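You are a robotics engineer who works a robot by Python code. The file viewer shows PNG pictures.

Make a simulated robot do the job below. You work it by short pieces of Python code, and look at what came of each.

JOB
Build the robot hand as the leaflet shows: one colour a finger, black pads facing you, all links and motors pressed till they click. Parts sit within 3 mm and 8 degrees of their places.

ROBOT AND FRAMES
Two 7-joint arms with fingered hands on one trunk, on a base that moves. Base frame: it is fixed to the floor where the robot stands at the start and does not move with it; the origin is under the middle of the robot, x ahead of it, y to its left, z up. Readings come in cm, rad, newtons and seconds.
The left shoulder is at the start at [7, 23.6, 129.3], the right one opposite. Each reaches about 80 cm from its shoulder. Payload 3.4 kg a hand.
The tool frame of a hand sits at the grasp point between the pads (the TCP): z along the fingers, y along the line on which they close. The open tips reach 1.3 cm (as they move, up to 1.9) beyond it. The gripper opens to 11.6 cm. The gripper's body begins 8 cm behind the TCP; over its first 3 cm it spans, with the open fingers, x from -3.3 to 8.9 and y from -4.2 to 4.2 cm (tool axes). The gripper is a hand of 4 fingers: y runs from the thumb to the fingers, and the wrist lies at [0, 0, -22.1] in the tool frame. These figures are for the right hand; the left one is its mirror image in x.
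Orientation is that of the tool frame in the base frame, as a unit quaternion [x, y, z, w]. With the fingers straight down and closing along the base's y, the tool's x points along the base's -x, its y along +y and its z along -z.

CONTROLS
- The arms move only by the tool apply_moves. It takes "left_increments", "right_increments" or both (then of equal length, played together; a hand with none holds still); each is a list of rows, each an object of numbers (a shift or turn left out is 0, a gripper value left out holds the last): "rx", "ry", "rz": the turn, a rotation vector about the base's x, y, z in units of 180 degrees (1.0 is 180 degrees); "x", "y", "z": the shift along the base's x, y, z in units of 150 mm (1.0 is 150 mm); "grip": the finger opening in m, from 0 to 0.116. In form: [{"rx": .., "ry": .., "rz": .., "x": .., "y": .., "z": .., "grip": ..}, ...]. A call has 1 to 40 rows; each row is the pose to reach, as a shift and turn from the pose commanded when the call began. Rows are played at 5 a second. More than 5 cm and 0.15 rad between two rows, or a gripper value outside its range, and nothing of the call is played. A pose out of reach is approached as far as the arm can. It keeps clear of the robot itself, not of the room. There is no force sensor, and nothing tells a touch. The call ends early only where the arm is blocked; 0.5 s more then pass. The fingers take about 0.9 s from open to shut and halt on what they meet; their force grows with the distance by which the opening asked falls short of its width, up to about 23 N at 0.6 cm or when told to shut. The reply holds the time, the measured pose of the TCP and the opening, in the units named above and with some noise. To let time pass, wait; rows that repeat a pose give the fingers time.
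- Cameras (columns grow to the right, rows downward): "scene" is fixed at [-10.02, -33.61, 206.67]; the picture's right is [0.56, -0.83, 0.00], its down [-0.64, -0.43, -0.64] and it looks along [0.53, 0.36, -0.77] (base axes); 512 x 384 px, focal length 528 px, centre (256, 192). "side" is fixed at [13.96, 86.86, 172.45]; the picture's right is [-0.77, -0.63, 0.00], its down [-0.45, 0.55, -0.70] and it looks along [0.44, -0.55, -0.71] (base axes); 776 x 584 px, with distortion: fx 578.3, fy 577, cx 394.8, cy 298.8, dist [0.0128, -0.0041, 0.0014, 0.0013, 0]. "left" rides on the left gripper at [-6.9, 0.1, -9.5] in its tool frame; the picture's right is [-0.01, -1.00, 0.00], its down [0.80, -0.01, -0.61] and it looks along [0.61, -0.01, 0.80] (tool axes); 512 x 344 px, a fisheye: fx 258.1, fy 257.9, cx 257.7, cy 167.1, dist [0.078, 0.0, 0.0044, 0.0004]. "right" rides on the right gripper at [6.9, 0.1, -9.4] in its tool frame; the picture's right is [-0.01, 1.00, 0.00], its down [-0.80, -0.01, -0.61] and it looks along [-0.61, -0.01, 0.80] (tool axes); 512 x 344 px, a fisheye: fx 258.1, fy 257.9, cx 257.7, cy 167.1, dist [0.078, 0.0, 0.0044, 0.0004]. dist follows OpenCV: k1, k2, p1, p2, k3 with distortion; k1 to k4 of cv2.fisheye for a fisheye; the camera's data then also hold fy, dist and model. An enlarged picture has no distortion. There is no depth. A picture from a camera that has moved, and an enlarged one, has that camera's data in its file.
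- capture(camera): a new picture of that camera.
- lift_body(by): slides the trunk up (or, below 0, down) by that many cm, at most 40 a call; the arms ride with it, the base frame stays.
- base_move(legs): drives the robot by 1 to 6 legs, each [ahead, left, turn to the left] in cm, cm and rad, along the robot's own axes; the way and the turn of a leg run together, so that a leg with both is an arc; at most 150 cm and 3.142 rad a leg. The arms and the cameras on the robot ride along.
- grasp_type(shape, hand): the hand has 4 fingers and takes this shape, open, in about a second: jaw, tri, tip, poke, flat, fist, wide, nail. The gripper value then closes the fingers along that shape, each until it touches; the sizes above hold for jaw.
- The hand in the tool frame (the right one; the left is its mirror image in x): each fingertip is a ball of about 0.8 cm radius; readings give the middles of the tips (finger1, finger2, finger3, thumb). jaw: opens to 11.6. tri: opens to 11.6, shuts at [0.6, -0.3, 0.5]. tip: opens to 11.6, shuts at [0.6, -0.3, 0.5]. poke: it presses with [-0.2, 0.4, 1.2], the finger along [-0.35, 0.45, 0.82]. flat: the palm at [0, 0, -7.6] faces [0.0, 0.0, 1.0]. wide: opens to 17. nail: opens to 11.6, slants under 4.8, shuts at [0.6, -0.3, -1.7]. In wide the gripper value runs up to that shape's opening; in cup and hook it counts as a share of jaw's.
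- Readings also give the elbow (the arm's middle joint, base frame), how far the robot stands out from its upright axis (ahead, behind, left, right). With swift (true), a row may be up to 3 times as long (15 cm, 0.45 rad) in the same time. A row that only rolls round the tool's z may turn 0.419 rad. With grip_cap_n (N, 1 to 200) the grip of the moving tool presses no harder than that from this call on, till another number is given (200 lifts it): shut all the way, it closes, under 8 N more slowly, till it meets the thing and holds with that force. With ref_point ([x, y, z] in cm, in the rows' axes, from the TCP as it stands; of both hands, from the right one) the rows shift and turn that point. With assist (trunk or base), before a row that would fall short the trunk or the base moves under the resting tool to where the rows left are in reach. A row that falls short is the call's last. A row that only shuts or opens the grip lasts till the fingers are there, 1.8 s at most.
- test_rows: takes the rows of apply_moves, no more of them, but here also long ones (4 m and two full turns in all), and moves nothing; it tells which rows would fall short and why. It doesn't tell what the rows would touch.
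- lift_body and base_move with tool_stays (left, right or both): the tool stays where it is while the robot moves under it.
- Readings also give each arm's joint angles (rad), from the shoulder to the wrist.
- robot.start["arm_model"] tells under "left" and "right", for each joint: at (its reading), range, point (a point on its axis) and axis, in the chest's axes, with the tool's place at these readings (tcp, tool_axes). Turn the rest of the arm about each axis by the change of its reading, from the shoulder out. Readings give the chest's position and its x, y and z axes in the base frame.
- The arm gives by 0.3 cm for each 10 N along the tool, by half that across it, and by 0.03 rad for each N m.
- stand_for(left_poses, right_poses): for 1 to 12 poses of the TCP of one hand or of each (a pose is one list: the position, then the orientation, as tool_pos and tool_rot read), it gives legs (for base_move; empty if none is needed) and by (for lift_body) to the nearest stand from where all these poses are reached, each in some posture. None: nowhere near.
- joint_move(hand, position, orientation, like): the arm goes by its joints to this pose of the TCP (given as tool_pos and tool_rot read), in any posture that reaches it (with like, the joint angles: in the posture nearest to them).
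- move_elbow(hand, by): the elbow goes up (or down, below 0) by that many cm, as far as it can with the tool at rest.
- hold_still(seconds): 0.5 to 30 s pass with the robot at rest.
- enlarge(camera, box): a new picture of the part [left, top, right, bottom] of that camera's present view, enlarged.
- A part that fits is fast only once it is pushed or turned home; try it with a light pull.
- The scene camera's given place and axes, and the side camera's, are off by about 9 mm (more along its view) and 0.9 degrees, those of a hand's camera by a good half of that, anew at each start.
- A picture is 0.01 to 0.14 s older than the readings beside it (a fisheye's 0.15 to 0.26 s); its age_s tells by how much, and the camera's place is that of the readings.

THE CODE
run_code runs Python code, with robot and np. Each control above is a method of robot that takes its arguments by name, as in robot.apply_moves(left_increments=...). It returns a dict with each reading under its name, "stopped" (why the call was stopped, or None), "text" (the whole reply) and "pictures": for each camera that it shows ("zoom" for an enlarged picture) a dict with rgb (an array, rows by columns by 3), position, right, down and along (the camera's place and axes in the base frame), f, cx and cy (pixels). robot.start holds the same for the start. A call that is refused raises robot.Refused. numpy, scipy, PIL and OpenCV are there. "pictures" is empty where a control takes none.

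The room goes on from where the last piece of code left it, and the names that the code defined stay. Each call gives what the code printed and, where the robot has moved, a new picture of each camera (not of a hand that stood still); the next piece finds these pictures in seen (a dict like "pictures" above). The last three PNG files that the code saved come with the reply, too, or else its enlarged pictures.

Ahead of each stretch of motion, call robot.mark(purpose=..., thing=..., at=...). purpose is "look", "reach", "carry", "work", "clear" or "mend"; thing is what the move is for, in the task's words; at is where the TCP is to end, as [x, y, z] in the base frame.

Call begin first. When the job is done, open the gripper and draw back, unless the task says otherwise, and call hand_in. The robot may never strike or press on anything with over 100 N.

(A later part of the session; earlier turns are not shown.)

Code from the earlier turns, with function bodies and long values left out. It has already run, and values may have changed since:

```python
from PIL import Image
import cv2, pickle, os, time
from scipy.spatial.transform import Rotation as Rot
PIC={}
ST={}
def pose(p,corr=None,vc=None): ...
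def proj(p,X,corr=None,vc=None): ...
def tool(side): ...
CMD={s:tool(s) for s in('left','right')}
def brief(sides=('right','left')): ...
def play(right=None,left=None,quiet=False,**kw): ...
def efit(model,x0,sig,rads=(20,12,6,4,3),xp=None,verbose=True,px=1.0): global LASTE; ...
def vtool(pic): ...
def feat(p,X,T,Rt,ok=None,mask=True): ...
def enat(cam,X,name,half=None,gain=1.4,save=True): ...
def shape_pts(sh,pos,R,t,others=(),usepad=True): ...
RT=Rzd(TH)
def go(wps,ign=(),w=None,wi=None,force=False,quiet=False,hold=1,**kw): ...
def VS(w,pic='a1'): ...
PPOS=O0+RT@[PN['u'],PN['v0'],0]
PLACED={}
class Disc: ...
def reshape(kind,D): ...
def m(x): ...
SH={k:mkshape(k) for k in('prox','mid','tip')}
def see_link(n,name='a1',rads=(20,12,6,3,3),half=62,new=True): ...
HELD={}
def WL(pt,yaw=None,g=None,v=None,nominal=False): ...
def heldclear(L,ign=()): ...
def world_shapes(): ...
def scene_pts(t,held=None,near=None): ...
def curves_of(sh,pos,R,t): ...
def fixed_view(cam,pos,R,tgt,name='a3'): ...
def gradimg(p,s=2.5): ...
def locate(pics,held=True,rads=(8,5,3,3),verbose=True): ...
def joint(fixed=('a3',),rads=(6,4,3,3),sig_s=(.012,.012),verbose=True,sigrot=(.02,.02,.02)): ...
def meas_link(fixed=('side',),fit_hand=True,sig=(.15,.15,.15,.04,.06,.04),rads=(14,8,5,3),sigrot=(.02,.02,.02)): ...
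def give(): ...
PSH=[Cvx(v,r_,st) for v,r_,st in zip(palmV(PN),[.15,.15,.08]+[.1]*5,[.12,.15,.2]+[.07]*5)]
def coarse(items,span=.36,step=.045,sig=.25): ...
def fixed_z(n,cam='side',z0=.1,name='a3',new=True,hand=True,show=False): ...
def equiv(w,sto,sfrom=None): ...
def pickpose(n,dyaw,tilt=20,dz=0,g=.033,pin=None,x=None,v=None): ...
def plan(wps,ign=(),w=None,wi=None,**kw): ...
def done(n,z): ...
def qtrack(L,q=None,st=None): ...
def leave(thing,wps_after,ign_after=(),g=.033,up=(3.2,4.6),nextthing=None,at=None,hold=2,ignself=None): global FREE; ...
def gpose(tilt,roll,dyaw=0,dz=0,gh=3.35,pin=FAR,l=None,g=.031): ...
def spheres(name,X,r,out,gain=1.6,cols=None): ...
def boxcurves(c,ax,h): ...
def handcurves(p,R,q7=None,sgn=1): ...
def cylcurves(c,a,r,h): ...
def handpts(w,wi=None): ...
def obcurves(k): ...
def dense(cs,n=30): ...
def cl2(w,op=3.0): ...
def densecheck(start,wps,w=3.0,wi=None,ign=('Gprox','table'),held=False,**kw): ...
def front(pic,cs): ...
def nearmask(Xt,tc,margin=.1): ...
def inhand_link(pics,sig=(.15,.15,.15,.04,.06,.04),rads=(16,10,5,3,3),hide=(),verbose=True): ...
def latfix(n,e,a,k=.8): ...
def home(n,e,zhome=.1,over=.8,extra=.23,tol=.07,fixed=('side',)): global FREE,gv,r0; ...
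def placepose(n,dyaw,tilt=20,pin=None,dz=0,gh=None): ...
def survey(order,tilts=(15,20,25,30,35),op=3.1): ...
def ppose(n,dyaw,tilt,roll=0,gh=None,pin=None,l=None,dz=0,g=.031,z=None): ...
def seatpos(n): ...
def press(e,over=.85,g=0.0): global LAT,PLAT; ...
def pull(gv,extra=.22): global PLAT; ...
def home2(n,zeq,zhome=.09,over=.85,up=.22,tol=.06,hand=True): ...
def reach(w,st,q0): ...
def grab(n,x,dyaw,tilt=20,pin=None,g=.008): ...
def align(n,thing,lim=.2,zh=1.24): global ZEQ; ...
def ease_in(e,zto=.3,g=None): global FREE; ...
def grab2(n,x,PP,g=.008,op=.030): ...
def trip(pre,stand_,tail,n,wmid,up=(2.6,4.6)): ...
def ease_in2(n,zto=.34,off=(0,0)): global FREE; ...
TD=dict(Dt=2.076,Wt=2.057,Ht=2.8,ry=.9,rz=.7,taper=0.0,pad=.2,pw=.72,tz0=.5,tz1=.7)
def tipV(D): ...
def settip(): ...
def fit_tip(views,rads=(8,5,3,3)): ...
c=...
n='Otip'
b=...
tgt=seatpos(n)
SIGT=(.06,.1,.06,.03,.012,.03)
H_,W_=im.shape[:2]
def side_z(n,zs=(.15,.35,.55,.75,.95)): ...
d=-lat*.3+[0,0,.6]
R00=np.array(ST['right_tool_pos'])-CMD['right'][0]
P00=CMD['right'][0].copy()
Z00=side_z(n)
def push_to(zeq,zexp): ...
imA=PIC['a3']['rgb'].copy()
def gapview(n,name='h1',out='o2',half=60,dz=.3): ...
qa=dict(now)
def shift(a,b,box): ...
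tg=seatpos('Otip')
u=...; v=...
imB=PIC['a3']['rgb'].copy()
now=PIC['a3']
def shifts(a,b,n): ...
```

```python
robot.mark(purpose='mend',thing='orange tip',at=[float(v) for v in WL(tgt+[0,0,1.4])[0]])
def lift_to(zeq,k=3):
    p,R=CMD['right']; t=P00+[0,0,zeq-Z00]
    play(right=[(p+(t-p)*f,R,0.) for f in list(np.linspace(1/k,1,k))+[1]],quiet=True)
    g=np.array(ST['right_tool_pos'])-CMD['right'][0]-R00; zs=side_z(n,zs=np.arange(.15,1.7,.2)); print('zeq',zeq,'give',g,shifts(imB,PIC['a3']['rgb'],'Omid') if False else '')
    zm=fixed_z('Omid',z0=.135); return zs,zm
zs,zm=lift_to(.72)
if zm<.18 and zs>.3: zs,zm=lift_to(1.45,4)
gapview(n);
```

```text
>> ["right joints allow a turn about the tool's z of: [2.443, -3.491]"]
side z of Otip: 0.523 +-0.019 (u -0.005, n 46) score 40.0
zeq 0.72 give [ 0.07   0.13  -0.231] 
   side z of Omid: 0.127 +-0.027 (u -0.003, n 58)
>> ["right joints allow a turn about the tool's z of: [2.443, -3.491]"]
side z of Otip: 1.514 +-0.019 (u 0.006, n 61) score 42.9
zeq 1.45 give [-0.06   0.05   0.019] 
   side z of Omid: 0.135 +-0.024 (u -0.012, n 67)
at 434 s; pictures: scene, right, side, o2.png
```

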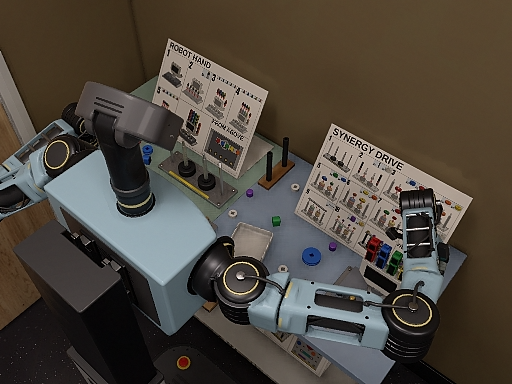

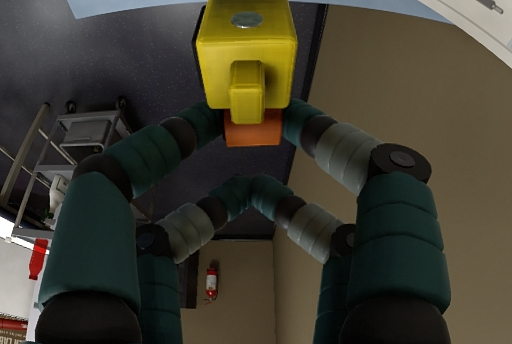

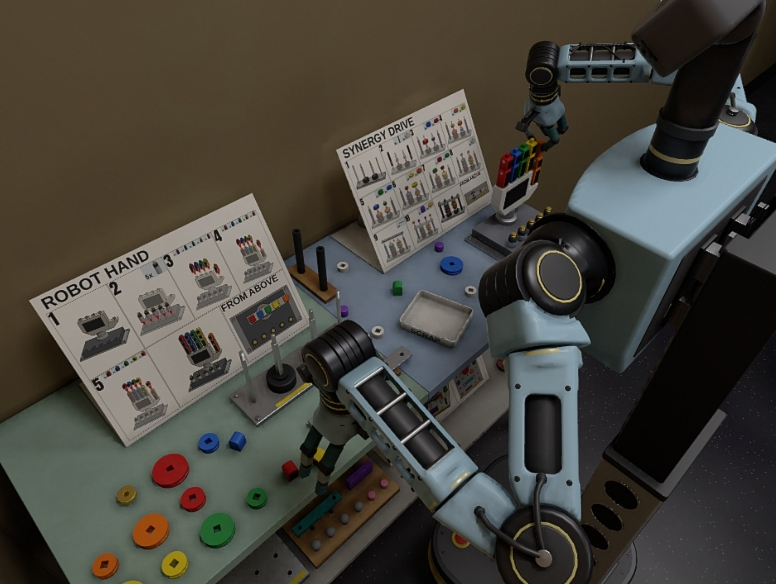

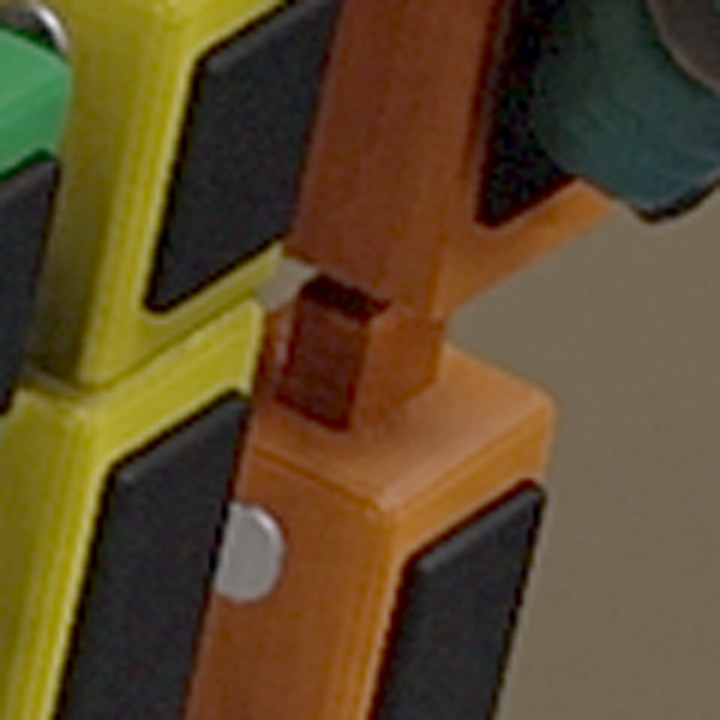

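```python
HELD['b']=HELD['b']+[0,0.0,0]
e,a=meas_link(sig=(.12,.12,.12,.06,.04,.06),rads=(20,12,6,3,3),sigrot=(.04,.04,.04)); print(ST['right_fingertips']); brief(('right',))
```

```text
fit n 36 inl 36 rms 0.38 x [ 0.053  0.025 -0.082  0.018 -0.001 -0.022] sd [0.043 0.013 0.064 0.019 0.037 0.015]
   in hand: grip pt [1.791 0.176 0.416] turn vs nominal (deg, tool axes) [ 3.   0.2 -0.7]
fit n 271 inl 262 rms 0.77 x [-0.    -0.001 -0.001  0.019 -0.175 -0.196] sd [0.001 0.001 0.001 0.008 0.007 0.009]
   hand only: link-seat [0.028 0.058 1.491]
JOINT link-seat [0.007 0.085 1.515] turn [-0.1  2.8  0.3] sd [0.011 0.037 0.025] [1.9 0.7 0.9] scales [ 0.001 -0.001] fixed off [0.023 0.02  0.003] grip pt [1.807 0.173 0.387] vis-cmd [ 0.043  0.01  -0.007]
[[1.91, 1.74, 0.54], [-1.88, 0.57, 0.07], [-1.86, -0.37, 0.16], [1.76, -1.6, 0.39]]
right pos [ 64.33 -31.82 101.84] err [-0.06 -0.05  0.09] roterr deg [-0.05  0.06 -0.12] w 1.46 
   tips [[1.91, 1.74, 0.54], [-1.88, 0.57, 0.07], [-1.86, -0.37, 0.16], [1.76, -1.6, 0.39]] 
   q [1.682, 1.22, -1.827, 1.728, 1.236, -1.593, 0.504] elbow [36.03, -32.41, 127.25]
t 434.2 base [22.34, 17.31, -0.104] chest [22.11, 17.56, 126.36] stopped None
at 434 s; pictures: o1.png
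```

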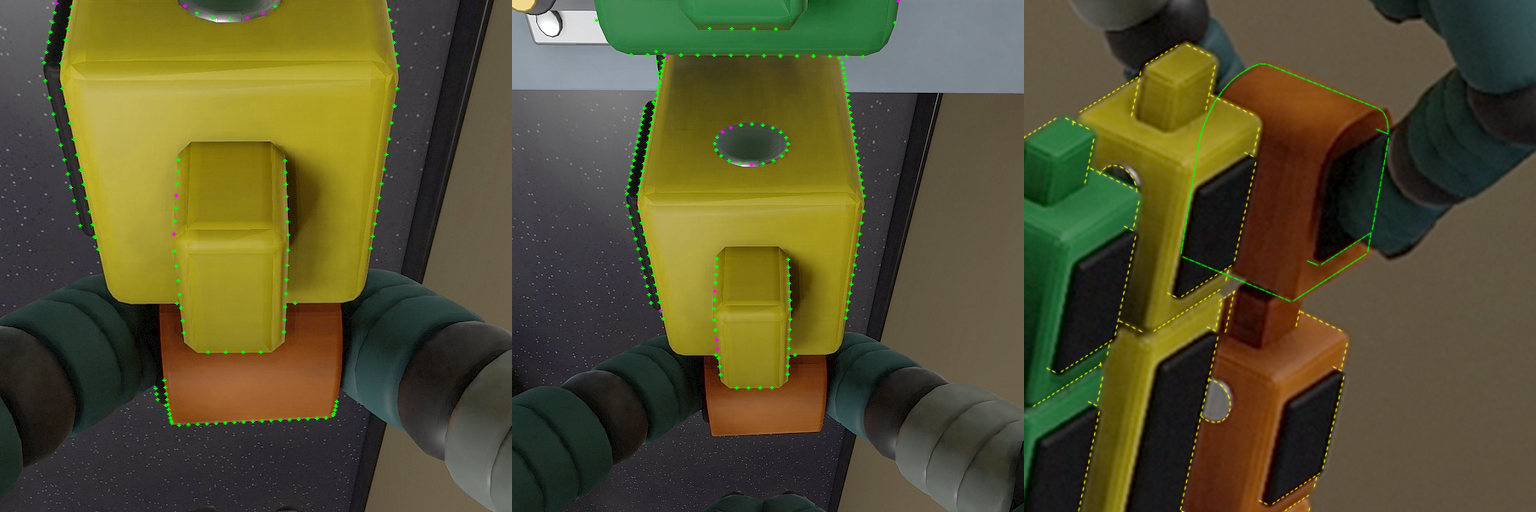

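```python
class Lines:
    """extra creases of the tip: where the pad meets the front face"""
    def __init__(s):
        a=TD['Dt']/2; pw=TD['pw']; z0=TD['tz0']; z1=TD['Ht']-TD['tz1']
        zz=np.arange(z0+.12,z1-.1,.12); yy=np.arange(-pw+.12,pw-.1,.12)
        s.X=np.array([[-a,pw,z] for z in zz]+[[-a,y,z1] for y in yy]); s.T=np.array([[0,0,1.]]*len(zz)+[[0,1.,0]]*len(yy))
    def sil(s,tl): return s.X,s.T,np.full(len(s.X),bool(tl[0]<-TD['Dt']/2-3 and tl[1]>2))
    def occ(s,X,tl,m=0): return np.zeros(len(X),bool)
def side_pose(n,pos0,R0_,pic='a3',sig=(.1,.1,.1,.05,.05,.05),rads=(8,5,3,3),hand=True,out='o1'):
    q=PIC[pic]; Rt=pose(q); t=Rt[1]; WS=[(PSH,PPOS,RT)]+[(SH[k[1:]],v,RT) for k,v in PLACED.items() if k!=n]; ln=Lines(); h=np.array([0,0,.9])
    def pts(pos,R,oth=()):
        X,T,ok=shape_pts(SH['tip'],pos,R,t,oth); X2=ln.X@R.T+pos; ok2=np.ones(len(X2),bool)
        for osh,op,oR in oth:
            for o in osh: ok2&=~o.occ((X2-op)@oR,oR.T@(t-op),.1)
        return np.vstack([X,X2]),np.vstack([T,ln.T@R.T]),np.r_[ok,ok2]
    X,T,ok=pts(pos0,R0_,WS)
    if hand:
        p,R=tool('right'); hp,hr,_=handpts(1.8,0); hp=hp@R.T+p; d=t-X; d/=np.linalg.norm(d,axis=1)[:,None]; v=hp[None]-X[:,None]; s=(v*d[:,None]).sum(-1)
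        ok&=~((np.linalg.norm(v-s[...,None]*d[:,None],axis=-1)<hr+.15)&(s>-.3)).any(1)
    def dec(x):
        R=Rot.from_rotvec(RT@x[3:]).as_matrix()@R0_; return pos0+R0_@h+RT@x[:3]-R@h,R
    def m(x):
        X,T,_=pts(*dec(x)); return [feat(q,X,T,Rt,ok)]
    x=efit(m,np.zeros(6),sig,rads=rads,px=.6,verbose=False); sd=LASTE[2]; pos,R=dec(x)
    print('side pose: link-seat',RT.T@(pos-seatpos(n)),'turn',np.degrees(Rot.from_matrix(RT.T@R).as_rotvec()).round(1),'sd',sd[:3].round(3),np.degrees(sd[3:]).round(1),'n',int((LASTE[0][0][2]>.2).sum()))
    if out:
        e_,n_,w_=LASTE[0][0]; uv=LASTE[1][0][1]; c=proj(q,pos+[0,0,1.3])[0].astype(int); im=(255*(q['rgb']/255.)**(1/2.)).astype(np.uint8)[c[1]-70:c[1]+70,c[0]-70:c[0]+70]; im=cv2.resize(im,None,fx=6,fy=6,interpolation=cv2.INTER_CUBIC)
        for u,w,ee,nn in zip(uv,w_,e_,n_):
            if w>.1: cv2.circle(im,tuple(int(v) for v in (u-c+70.5)*6),2,(0,255,0) if abs((u-ee)@nn)<1 else (255,0,255),-1)
        Image.fromarray(im).save(out+'.png')
    return pos,R
p,R=vtool('a1'); pos0=p+R@HELD['b']; R0_=R@HELD['R']
side_pose(n,pos0,R0_,out=None); side_pose(n,pos0,RT);
```

```text
side pose: link-seat [-0.059  0.061  1.528] turn [ 0.6  3.2 -0.4] sd [0.045 0.078 0.05 ] [1.7 0.7 1. ] n 87
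side pose: link-seat [-0.059  0.075  1.54 ] turn [ 0.6  3.1 -0.2] sd [0.045 0.078 0.05 ] [1.8 0.7 1. ] n 86
at 434 s; pictures: o1.png
```

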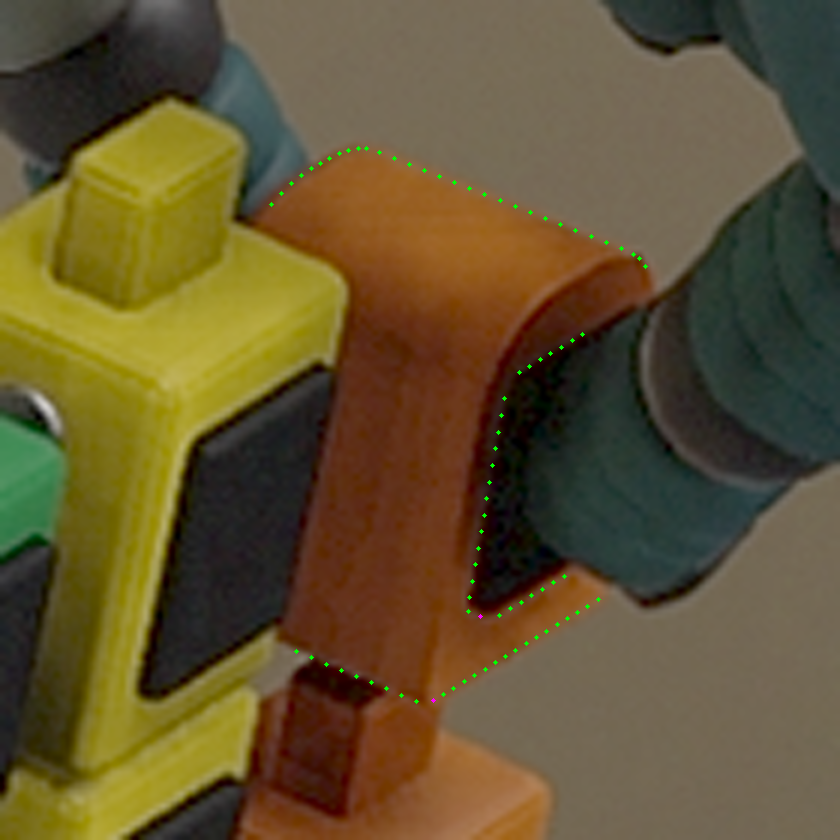

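```python
go([VS(WL(tgt+RT@[.02,0,1.28]))],n=2,hold=2,w=1.8,wi=0,quiet=True)
e,a=meas_link(sig=SIGT,sigrot=(.02,.02,.02)); os.replace('o1.png','o0.png')
p,R=vtool('a1'); side_pose(n,p+R@HELD['b'],R@HELD['R']); fixed_z(n,z0=1.28)
```

```text
rows 4 clearance ((1.58, 'Omid', 'near'), 1) | every row is in reach
>> ["right joints allow a turn about the tool's z of: [2.443, -3.491]"]
fit n 36 inl 36 rms 0.22 x [ 0.009  0.006 -0.01  -0.006  0.     0.001] sd [0.028 0.012 0.041 0.016 0.012 0.014]
   in hand: grip pt [1.816 0.179 0.377] turn vs nominal (deg, tool axes) [ 3.3  0.5 -0.6]
fit n 280 inl 278 rms 0.8 x [-0.    -0.001 -0.     0.027 -0.174 -0.16 ] sd [0.001 0.001 0.001 0.008 0.007 0.008]
   hand only: link-seat [0.079 0.013 1.343]
JOINT link-seat [ 0.073 -0.009  1.316] turn [ 0.5 -0.   0.3] sd [0.01  0.037 0.026] [1.1 0.6 0.7] scales [ 0.003 -0.003] fixed off [0.022 0.02  0.008] grip pt [1.804 0.175 0.401] vis-cmd [ 0.1   -0.021  0.03 ]
side pose: link-seat [ 0.024 -0.023  1.308] turn [ 0.6  0.3 -0.4] sd [0.045 0.078 0.051] [2.  0.8 1.1] n 76
   side z of Otip: 1.336 +-0.018 (u 0.004, n 57)
at 435 s; pictures: scene, right, side, o0.png, o1.png
```

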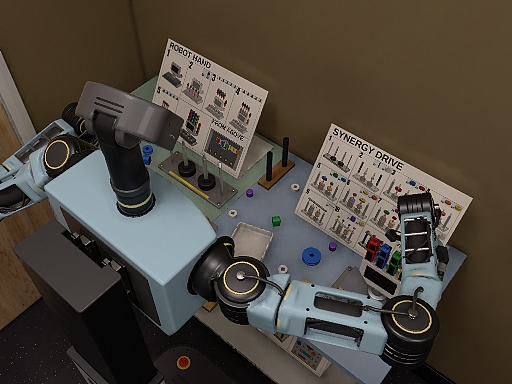

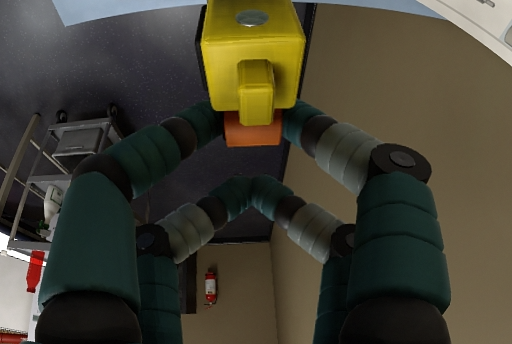

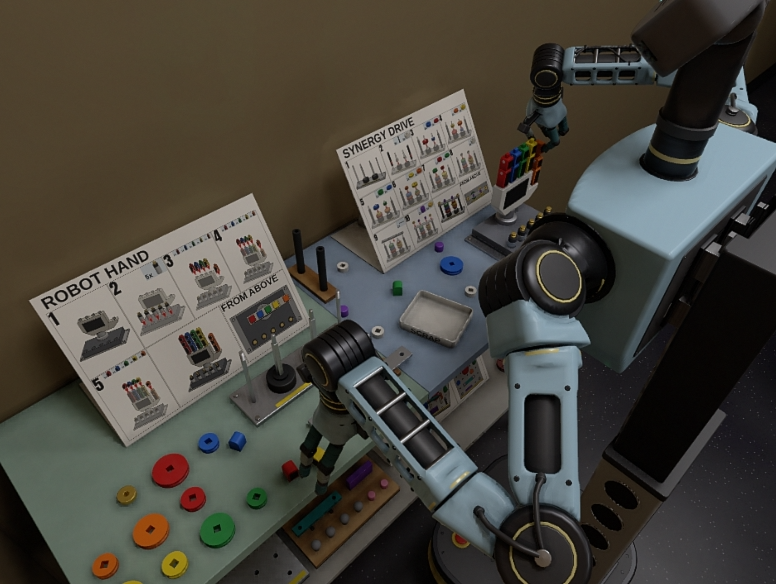

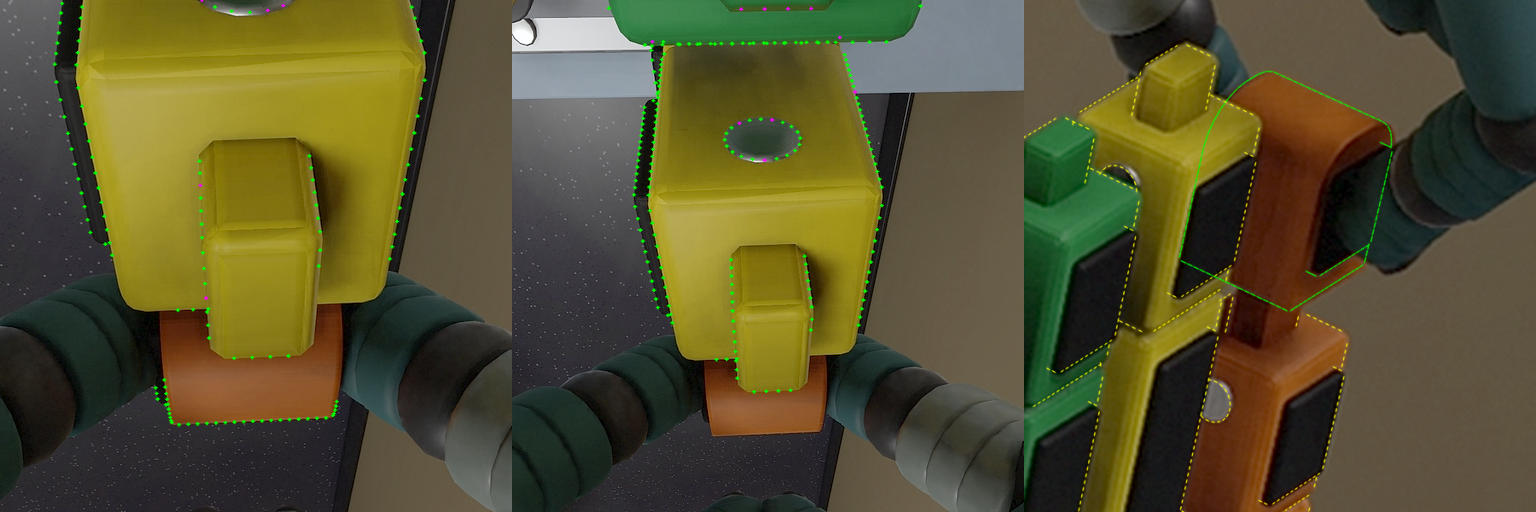

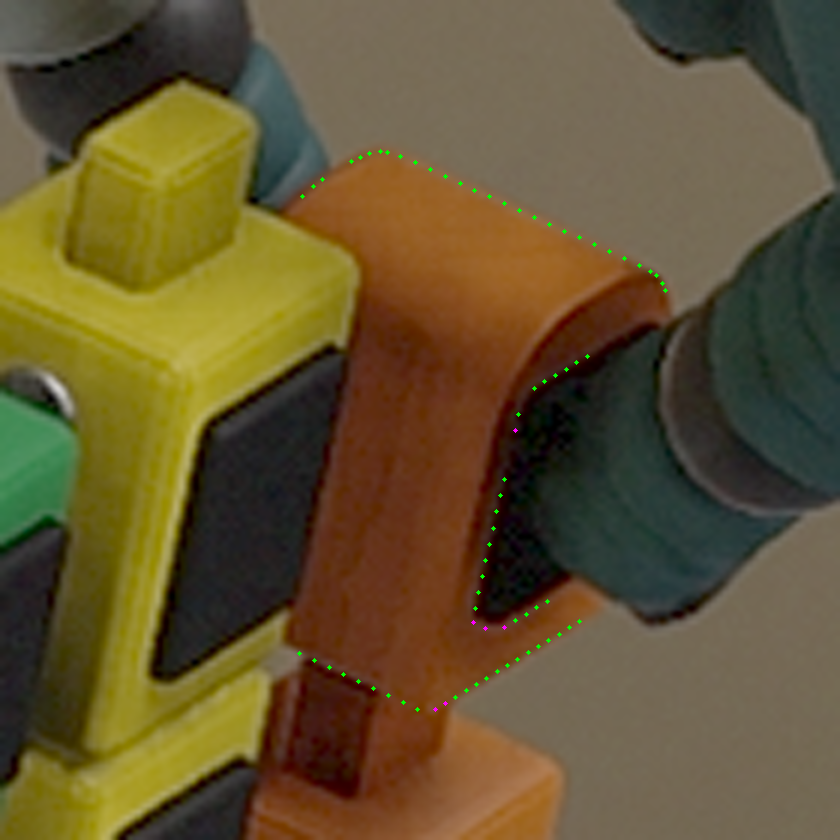

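```python
robot.mark(purpose='work',thing='orange tip',at=[float(v) for v in WL(tgt)[0]])
R00=np.array(ST['right_tool_pos'])-CMD['right'][0]
ease_in(np.array([.025,-.005,1.325]),zto=.35)
P00=CMD['right'][0].copy(); Z00=.35
print('give',np.array(ST['right_tool_pos'])-CMD['right'][0]-R00); zs=side_z(n); gapview(n);
```

```text
>> ["right joints allow a turn about the tool's z of: [2.443, -3.491]"]
give [0.074 0.003 0.335]
side z of Otip: 0.669 +-0.018 (u -0.018, n 48) score 46.5
at 437 s; pictures: scene, right, side, o2.png
```

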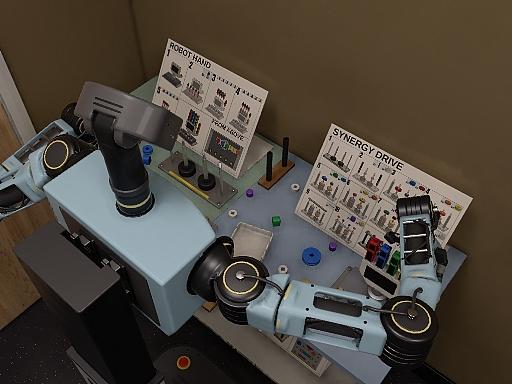

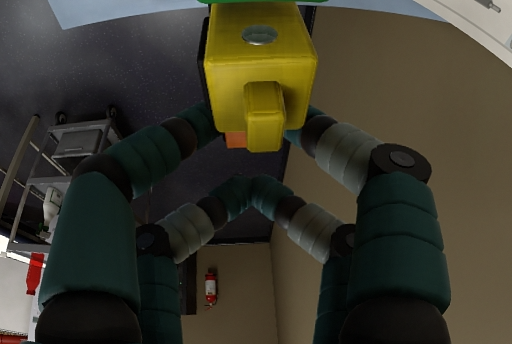

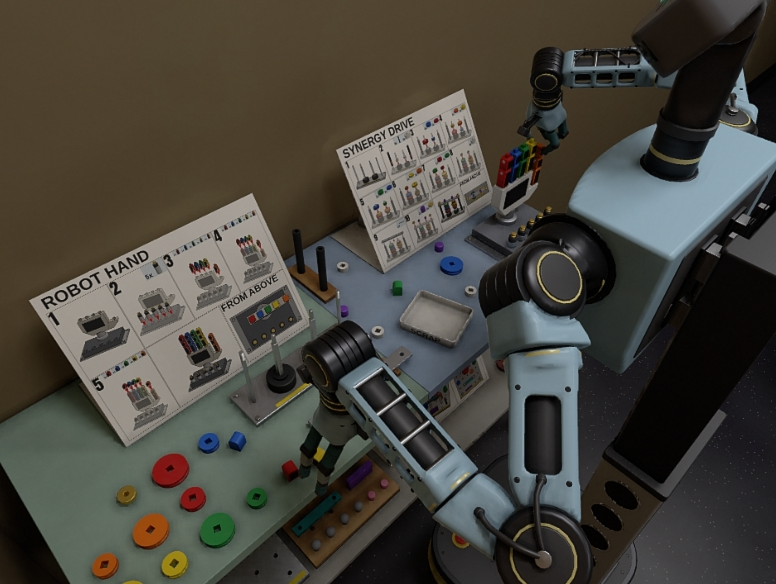

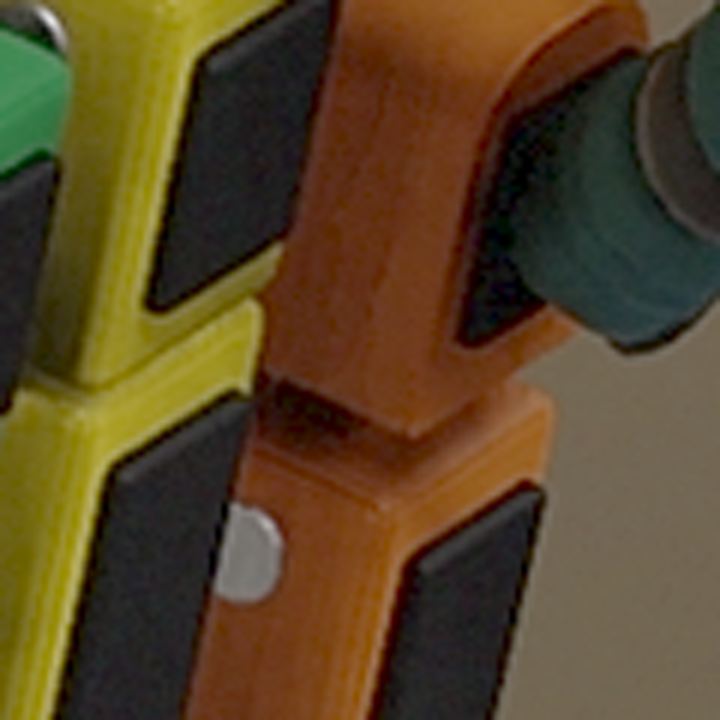

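```python
import inspect
robot.mark(purpose='work',thing='orange tip',at=[float(v) for v in P00+[0,0,.15-Z00]])
zs=push_to(-1.3,.15)
imP=PIC['a3']['rgb'].copy()
g=gapview('Otip')
```

```text
>> ["right joints allow a turn about the tool's z of: [2.443, -3.491]"]
side z of Otip: 0.140 +-0.022 (u 0.001, n 28) score 26.0
give [-0.023  0.239  1.195] -> slip 0.24 w 1.53 [[1.91, 1.74, 0.54], [-1.88, 0.57, 0.07], [-1.86, -0.37, 0.16], [1.75, -1.4, 0.32]]
at 438 s; pictures: scene, right, side, o1.png, o2.png
```

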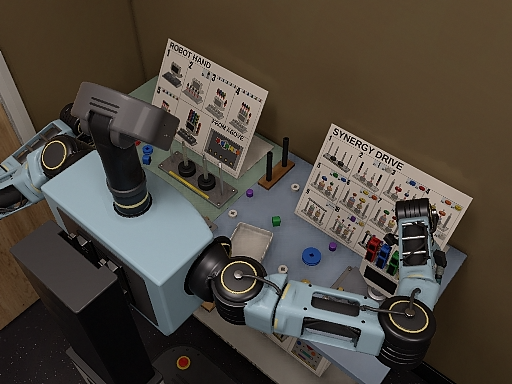

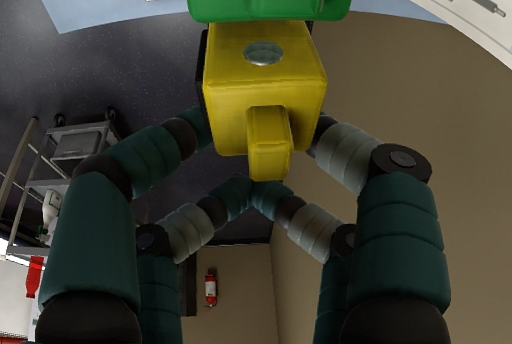

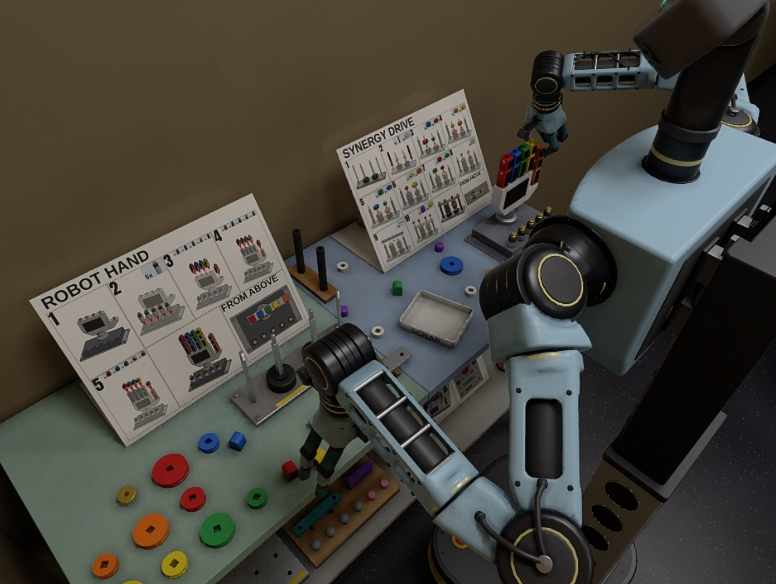

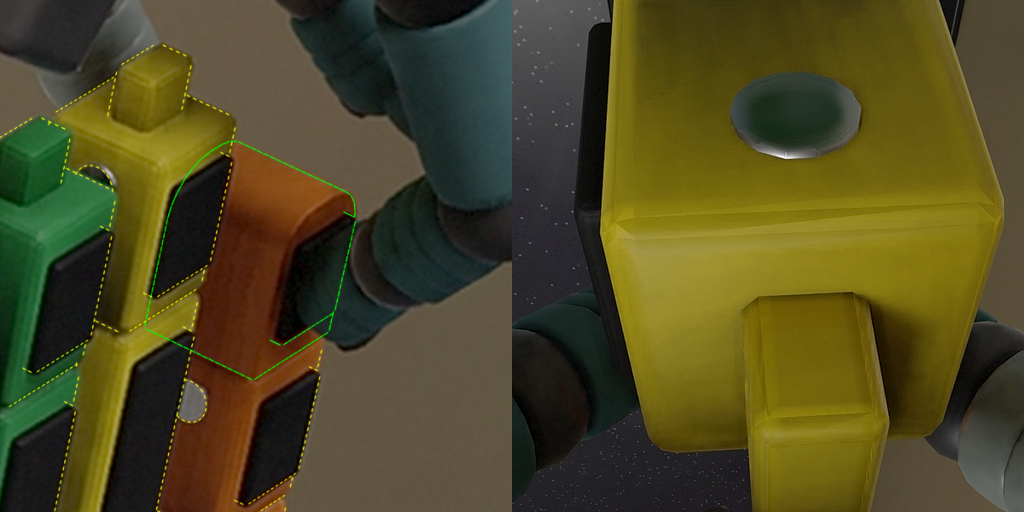

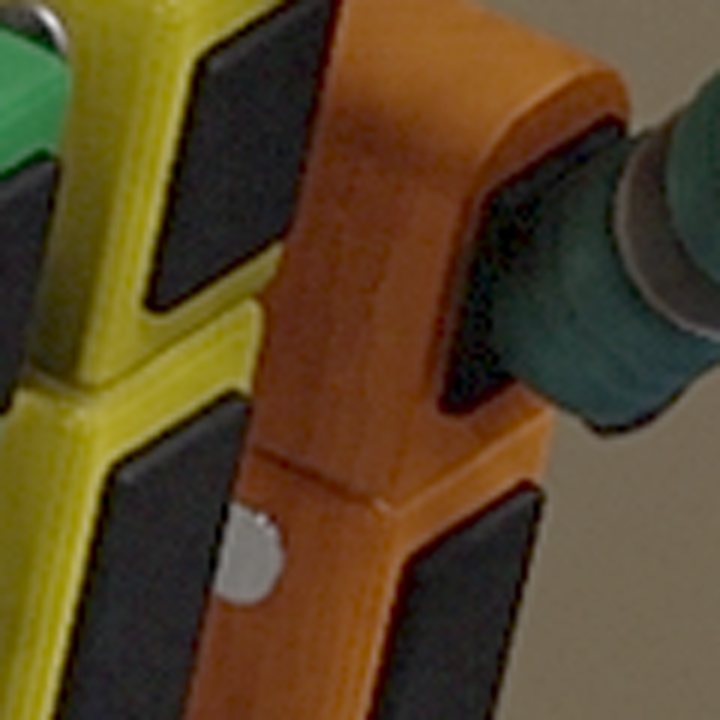

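```python
zs,zm=lift_to(-.05,k=3)
imU=PIC['a3']['rgb'].copy()
print(ST['right_width'],ST['right_fingertips'])
g=gapview('Otip')
```

```text
>> ["right joints allow a turn about the tool's z of: [2.443, -3.491]"]
side z of Otip: 0.171 +-0.022 (u 0.004, n 24) score 22.0
zeq -0.05 give [0.054 0.003 0.125] 
   side z of Omid: 0.134 +-0.029 (u -0.009, n 49)
1.52 [[1.91, 1.74, 0.54], [-1.88, 0.57, 0.07], [-1.86, -0.37, 0.16], [1.75, -1.4, 0.32]]
at 439 s; pictures: scene, side, o2.png
```

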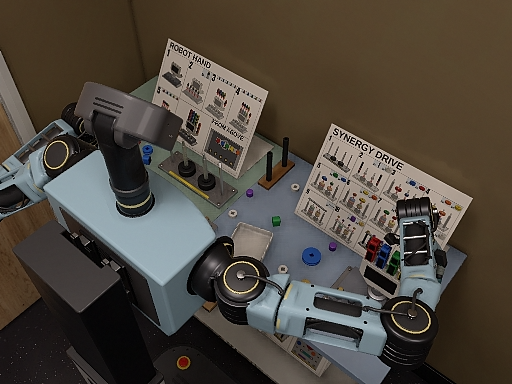

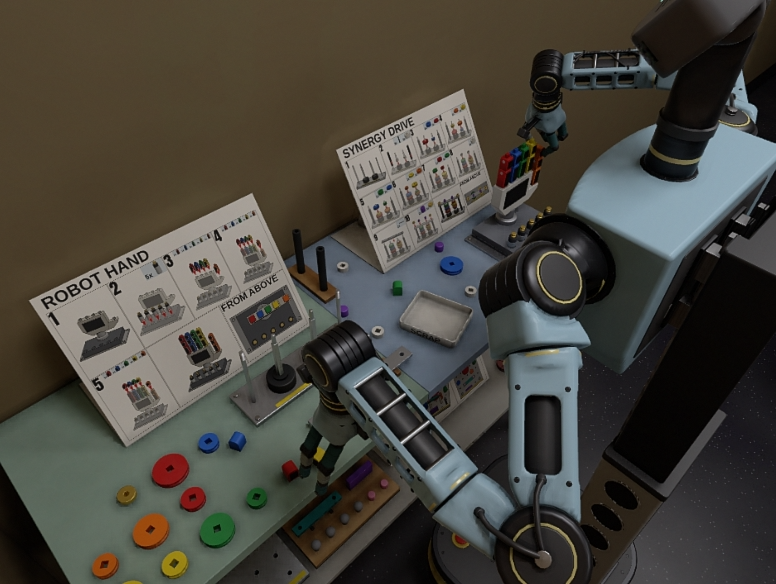

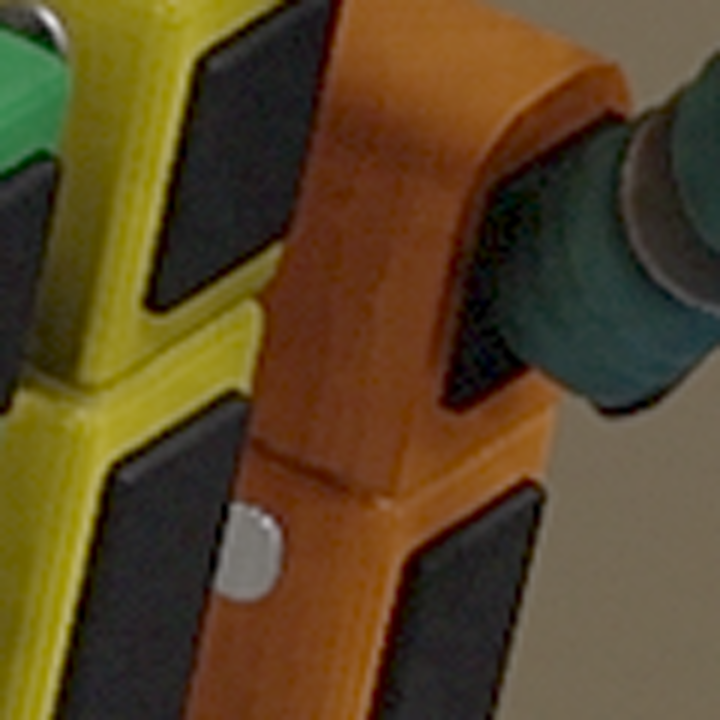

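```python
print(shifts(imP,imU,'Otip'))
tg=seatpos('Otip')
for nm,X in (('top front-left',tg+RT@[-1.0,.9,2.3]),('top back',tg+RT@[.9,.3,2.8]),('top right',tg+RT@[-1.0,-.7,2.6]),('mid pad top',tg+RT@[-1.2,-.5,-.5]),('mid pin',tg+RT@[0,1.05,-.6]),('mid pad low',tg+RT@[-1.2,.5,-2.2])):
    u,v=proj(PIC['a3'],X)[0].astype(int); s,c=shift(imP,imU,(u-12,v-10,u+10,v+12)); print(nm,u,v,(s/21.8*[1,-1]).round(3),c)
a=(255*(imP/255.)**.5).astype(np.uint8); b=(255*(imU/255.)**.5).astype(np.uint8)
d=np.clip(128+3*(a.astype(int)-b.astype(int)),0,255).astype(np.uint8)
H_,W_=a.shape[:2]; print(H_,W_)
u,v=proj(PIC['a3'],tg+[0,0,.5])[0].astype(int)
c=lambda im: cv2.resize(im[v-80:v+80,u-60:u+60],None,fx=4,fy=4,interpolation=cv2.INTER_CUBIC)
Image.fromarray(np.hstack([c(a),c(b),c(d)])).save('o1.png')
```

```text
Traceback (most recent call last):
  File "code215", line 1, in <module>
    print(shifts(imP,imU,'Otip'))
          ~~~~~~^^^^^^^^^^^^^^^^
  File "code206", line 7, in shifts
    u,v=proj(PIC['a3'],X)[0].astype(int); s,c=shift(a,b,(u-12,v-10,u+10,v+12)); out[nm]=(s/21.8*[1,-1]).round(3)
                                              ~~~~~^^^^^^^^^^^^^^^^^^^^^^^^^^^
  File "code205", line 6, in shift
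    w=np.eye(2,3,dtype=np.float32); cc,w=cv2.findTransformECC(g(a),g(b),w,cv2.MOTION_TRANSLATION,(3,200,1e-6),None,1); return w[:,2].round(2),round(cc,3)
                                         ~~~~~~~~~~~~~~~~~~~~^^^^^^^^^^^^^^^^^^^^^^^^^^^^^^^^^^^^^^^^^^^^^^^^^^^^^^^^
cv2.error: OpenCV(4.12.0) /io/opencv/modules/video/src/ecc.cpp:589: error: (-7:Iterations do not converge) The algorithm stopped before its convergence. The correlation is going to be minimized. Images may be uncorrelated or non-overlapped in function 'findTransformECC'
at 439 s; pictures: none, as the robot has not moved
```

```python
tg=seatpos('Otip')
a=(255*(imP/255.)**.5).astype(np.uint8); b=(255*(imU/255.)**.5).astype(np.uint8)
d=np.clip(128+3*(a.astype(int)-b.astype(int)),0,255).astype(np.uint8)
H_,W_=a.shape[:2]; print(H_,W_)
u,v=proj(PIC['a3'],tg+[0,0,.5])[0].astype(int); print(u,v)
c=lambda im: cv2.resize(im[v-80:v+80,u-60:u+60],None,fx=4,fy=4,interpolation=cv2.INTER_CUBIC)
Image.fromarray(np.hstack([c(a),c(b),c(d)])).save('o1.png')
```

```text
584 776
396 252
at 439 s; pictures: o1.png
```

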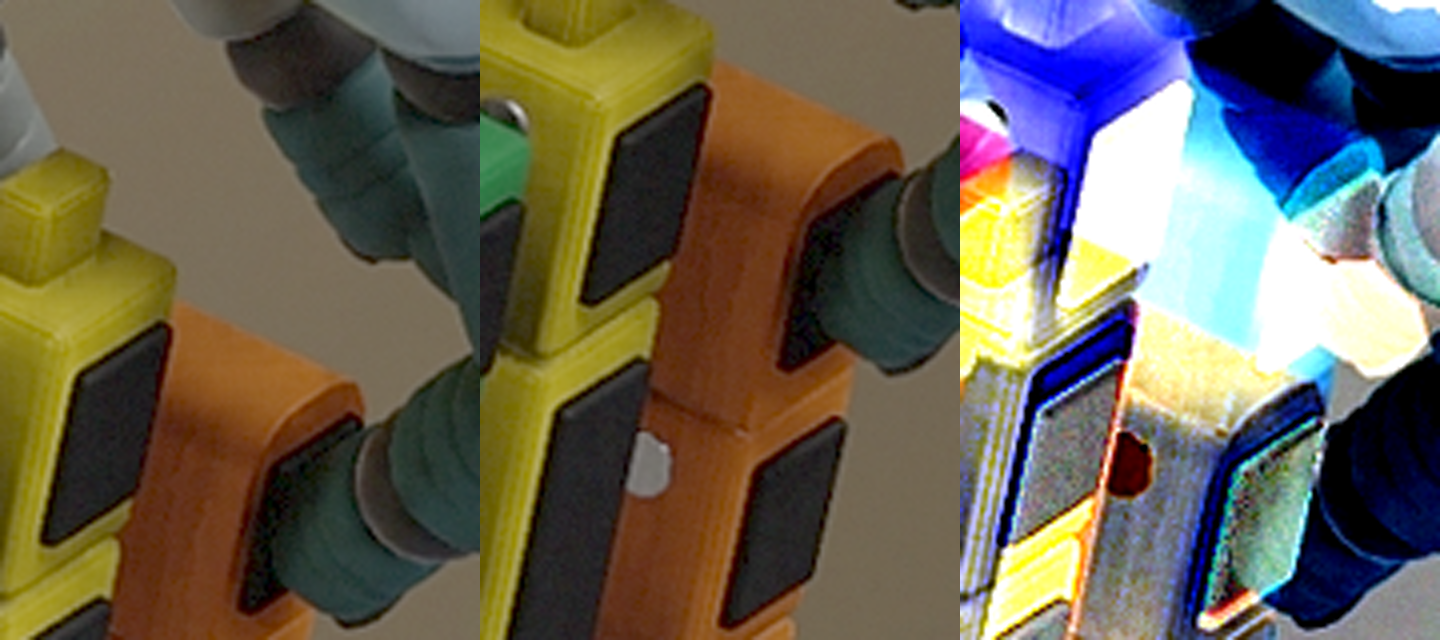

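```python
z=fixed_z('Otip',z0=.17); imU=PIC['a3']['rgb'].copy()
def cmpim(imA,imB,n,out='o1'):
    tg=seatpos(n)
    for nm,X in (('pad corner',tg+RT@[-1.2,.7,.7]),('top',tg+RT@[-1.0,-.5,2.7]),('top back',tg+RT@[.2,-.3,2.9]),('mid pad top',tg+RT@[-1.2,0,-.45])):
        u,v=proj(PIC['a3'],X)[0].astype(int)
        try: s,c=shift(imA,imB,(u-12,v-10,u+10,v+12)); print(nm,u,v,(s/21.8*[1,-1]).round(3),c)
        except Exception: print(nm,'fail')
    a=(255*(imA/255.)**.5).astype(np.uint8); b=(255*(imB/255.)**.5).astype(np.uint8)
    d=np.clip(128+3*(a.astype(int)-b.astype(int)),0,255).astype(np.uint8)
    u,v=proj(PIC['a3'],tg+[0,0,.5])[0].astype(int)
    c=lambda im: cv2.resize(im[v-80:v+80,u-60:u+60],None,fx=4,fy=4,interpolation=cv2.INTER_CUBIC)
    Image.fromarray(np.hstack([c(a),c(b),c(d)])).save(out+'.png')
cmpim(imP,imU,'Otip')
```

```text
side z of Otip: 0.171 +-0.022 (u 0.004, n 24)
pad corner 397 326 [0.026 0.07 ] 0.99
top 420 269 [0.001 0.053] 0.982
top back fail
mid pad top 401 345 [0.002 0.008] 0.993
at 439 s; pictures: o1.png
```

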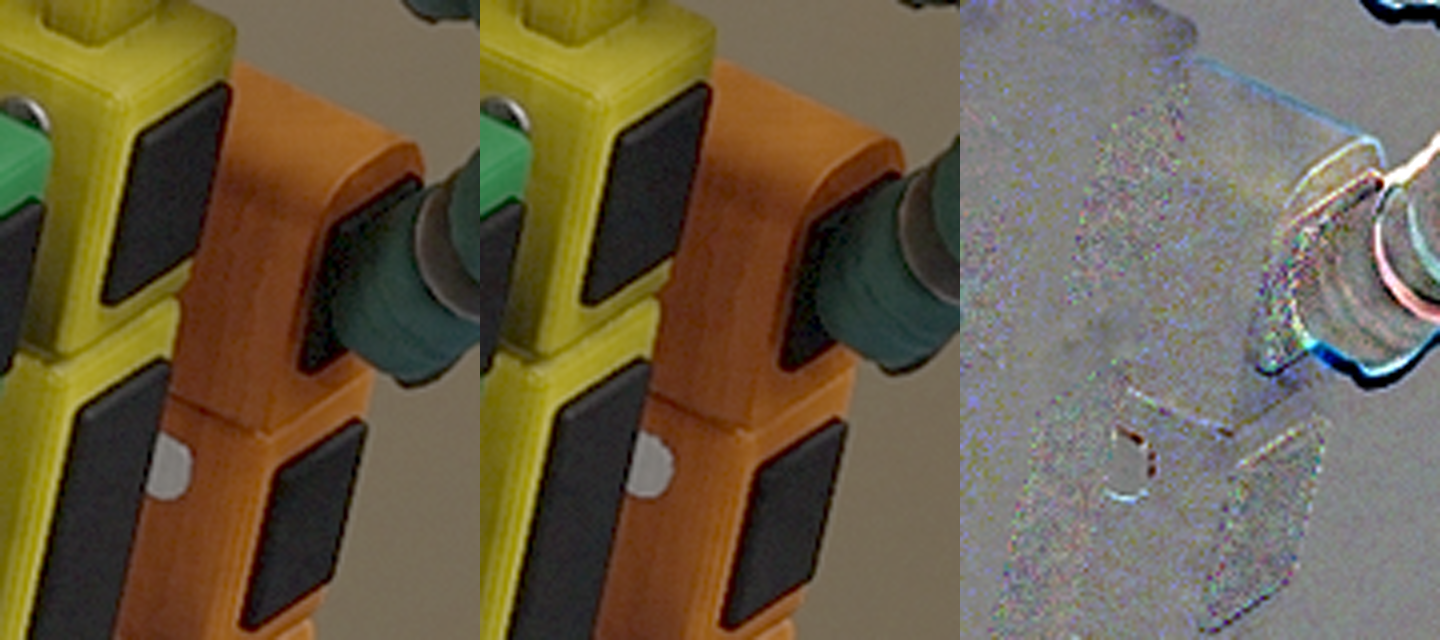

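```python
def lift2(zeq,k=3,ref=None):
    p,R=CMD['right']; t=P00+[0,0,zeq-Z00]
    play(right=[(p+(t-p)*f,R,0.) for f in list(np.linspace(1/k,1,k))+[1]],quiet=True)
    g=np.array(ST['right_tool_pos'])-CMD['right'][0]-R00; zs=side_z(n,zs=np.arange(.15,1.2,.2)); print('zeq',zeq,'give',g,'slip',round(zs-(zeq+g[2]),2))
    im=PIC['a3']['rgb'].copy()
    if ref is not None: cmpim(ref,im,n)
    return zs,im
zs,imL=lift2(.34,k=3,ref=imU)
```

```text
>> ["right joints allow a turn about the tool's z of: [2.443, -3.491]"]
side z of Otip: 0.182 +-0.022 (u 0.005, n 24) score 22.0
zeq 0.34 give [ 0.104 -0.067 -0.185] slip 0.03
pad corner 397 326 [0.002 0.027] 0.995
top 420 269 [-0.003  0.012] 0.984
top back fail
mid pad top 401 345 [-0.004 -0.   ] 0.998
at 440 s; pictures: scene, side, o1.png
```

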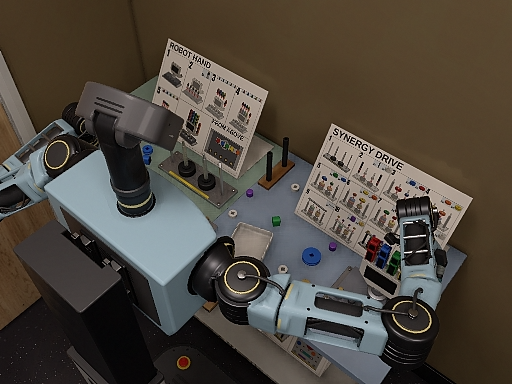

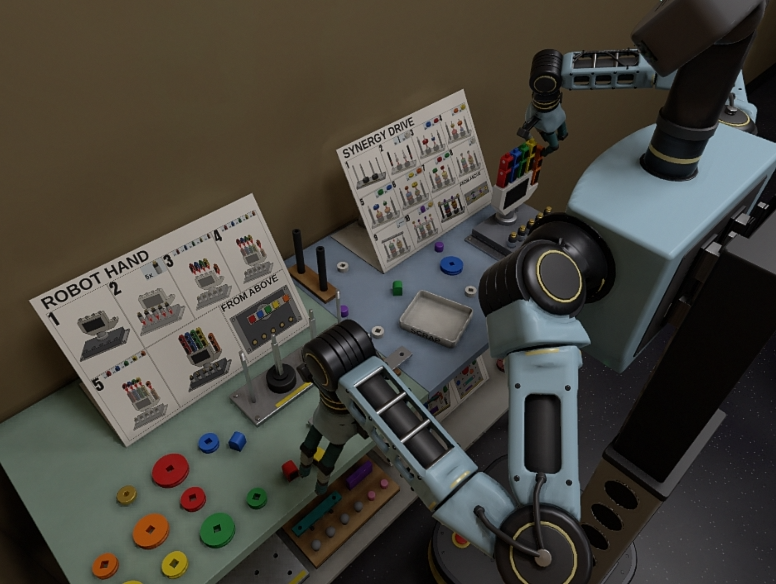

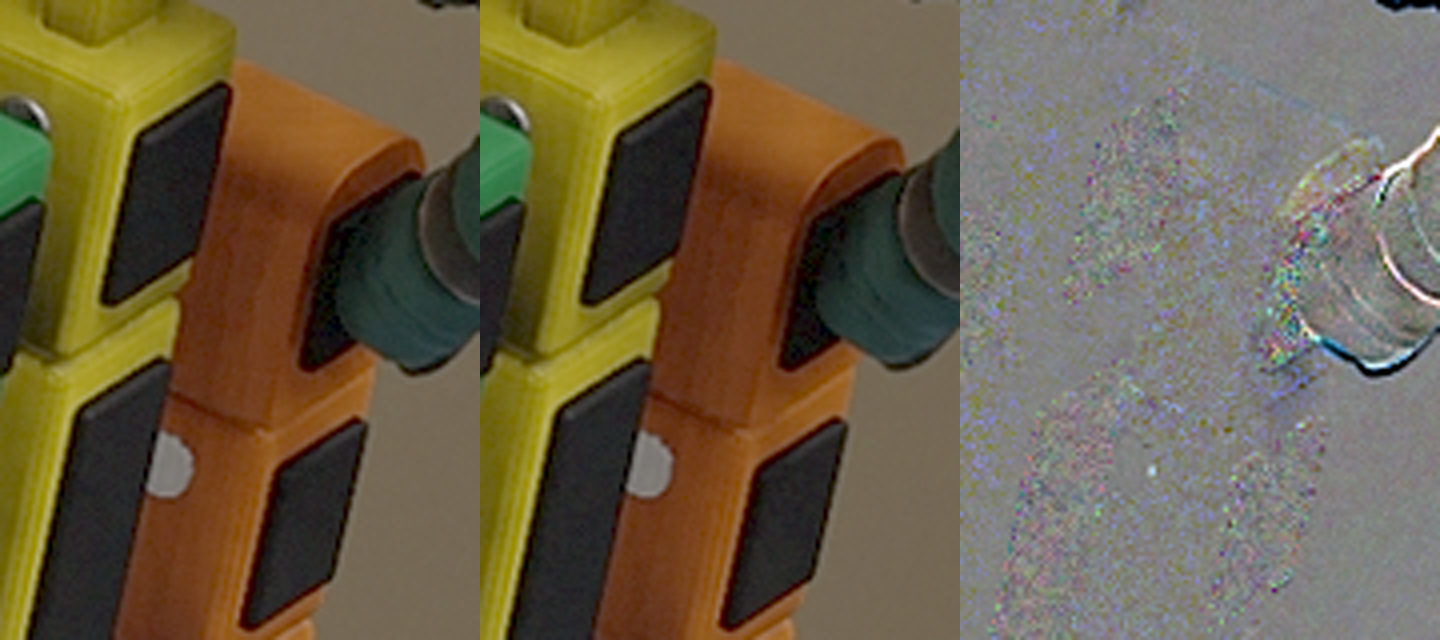

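```python
r=robot.hold_still(seconds=2.0)
g=np.array(r['right_tool_pos'])-CMD['right'][0]-R00; print('give',g)
z=fixed_z('Otip',z0=.18); imL2=PIC['a3']['rgb'].copy(); cmpim(imL,imL2,'Otip')
```

```text
give [ 0.074 -0.077 -0.165]
   side z of Otip: 0.191 +-0.022 (u 0.004, n 24)
pad corner 397 326 [ 0.006 -0.002] 0.994
top 420 269 [0.01  0.002] 0.992
top back fail
mid pad top 401 345 [ 0.007 -0.004] 0.997
at 442 s; pictures: scene, side, o1.png
```

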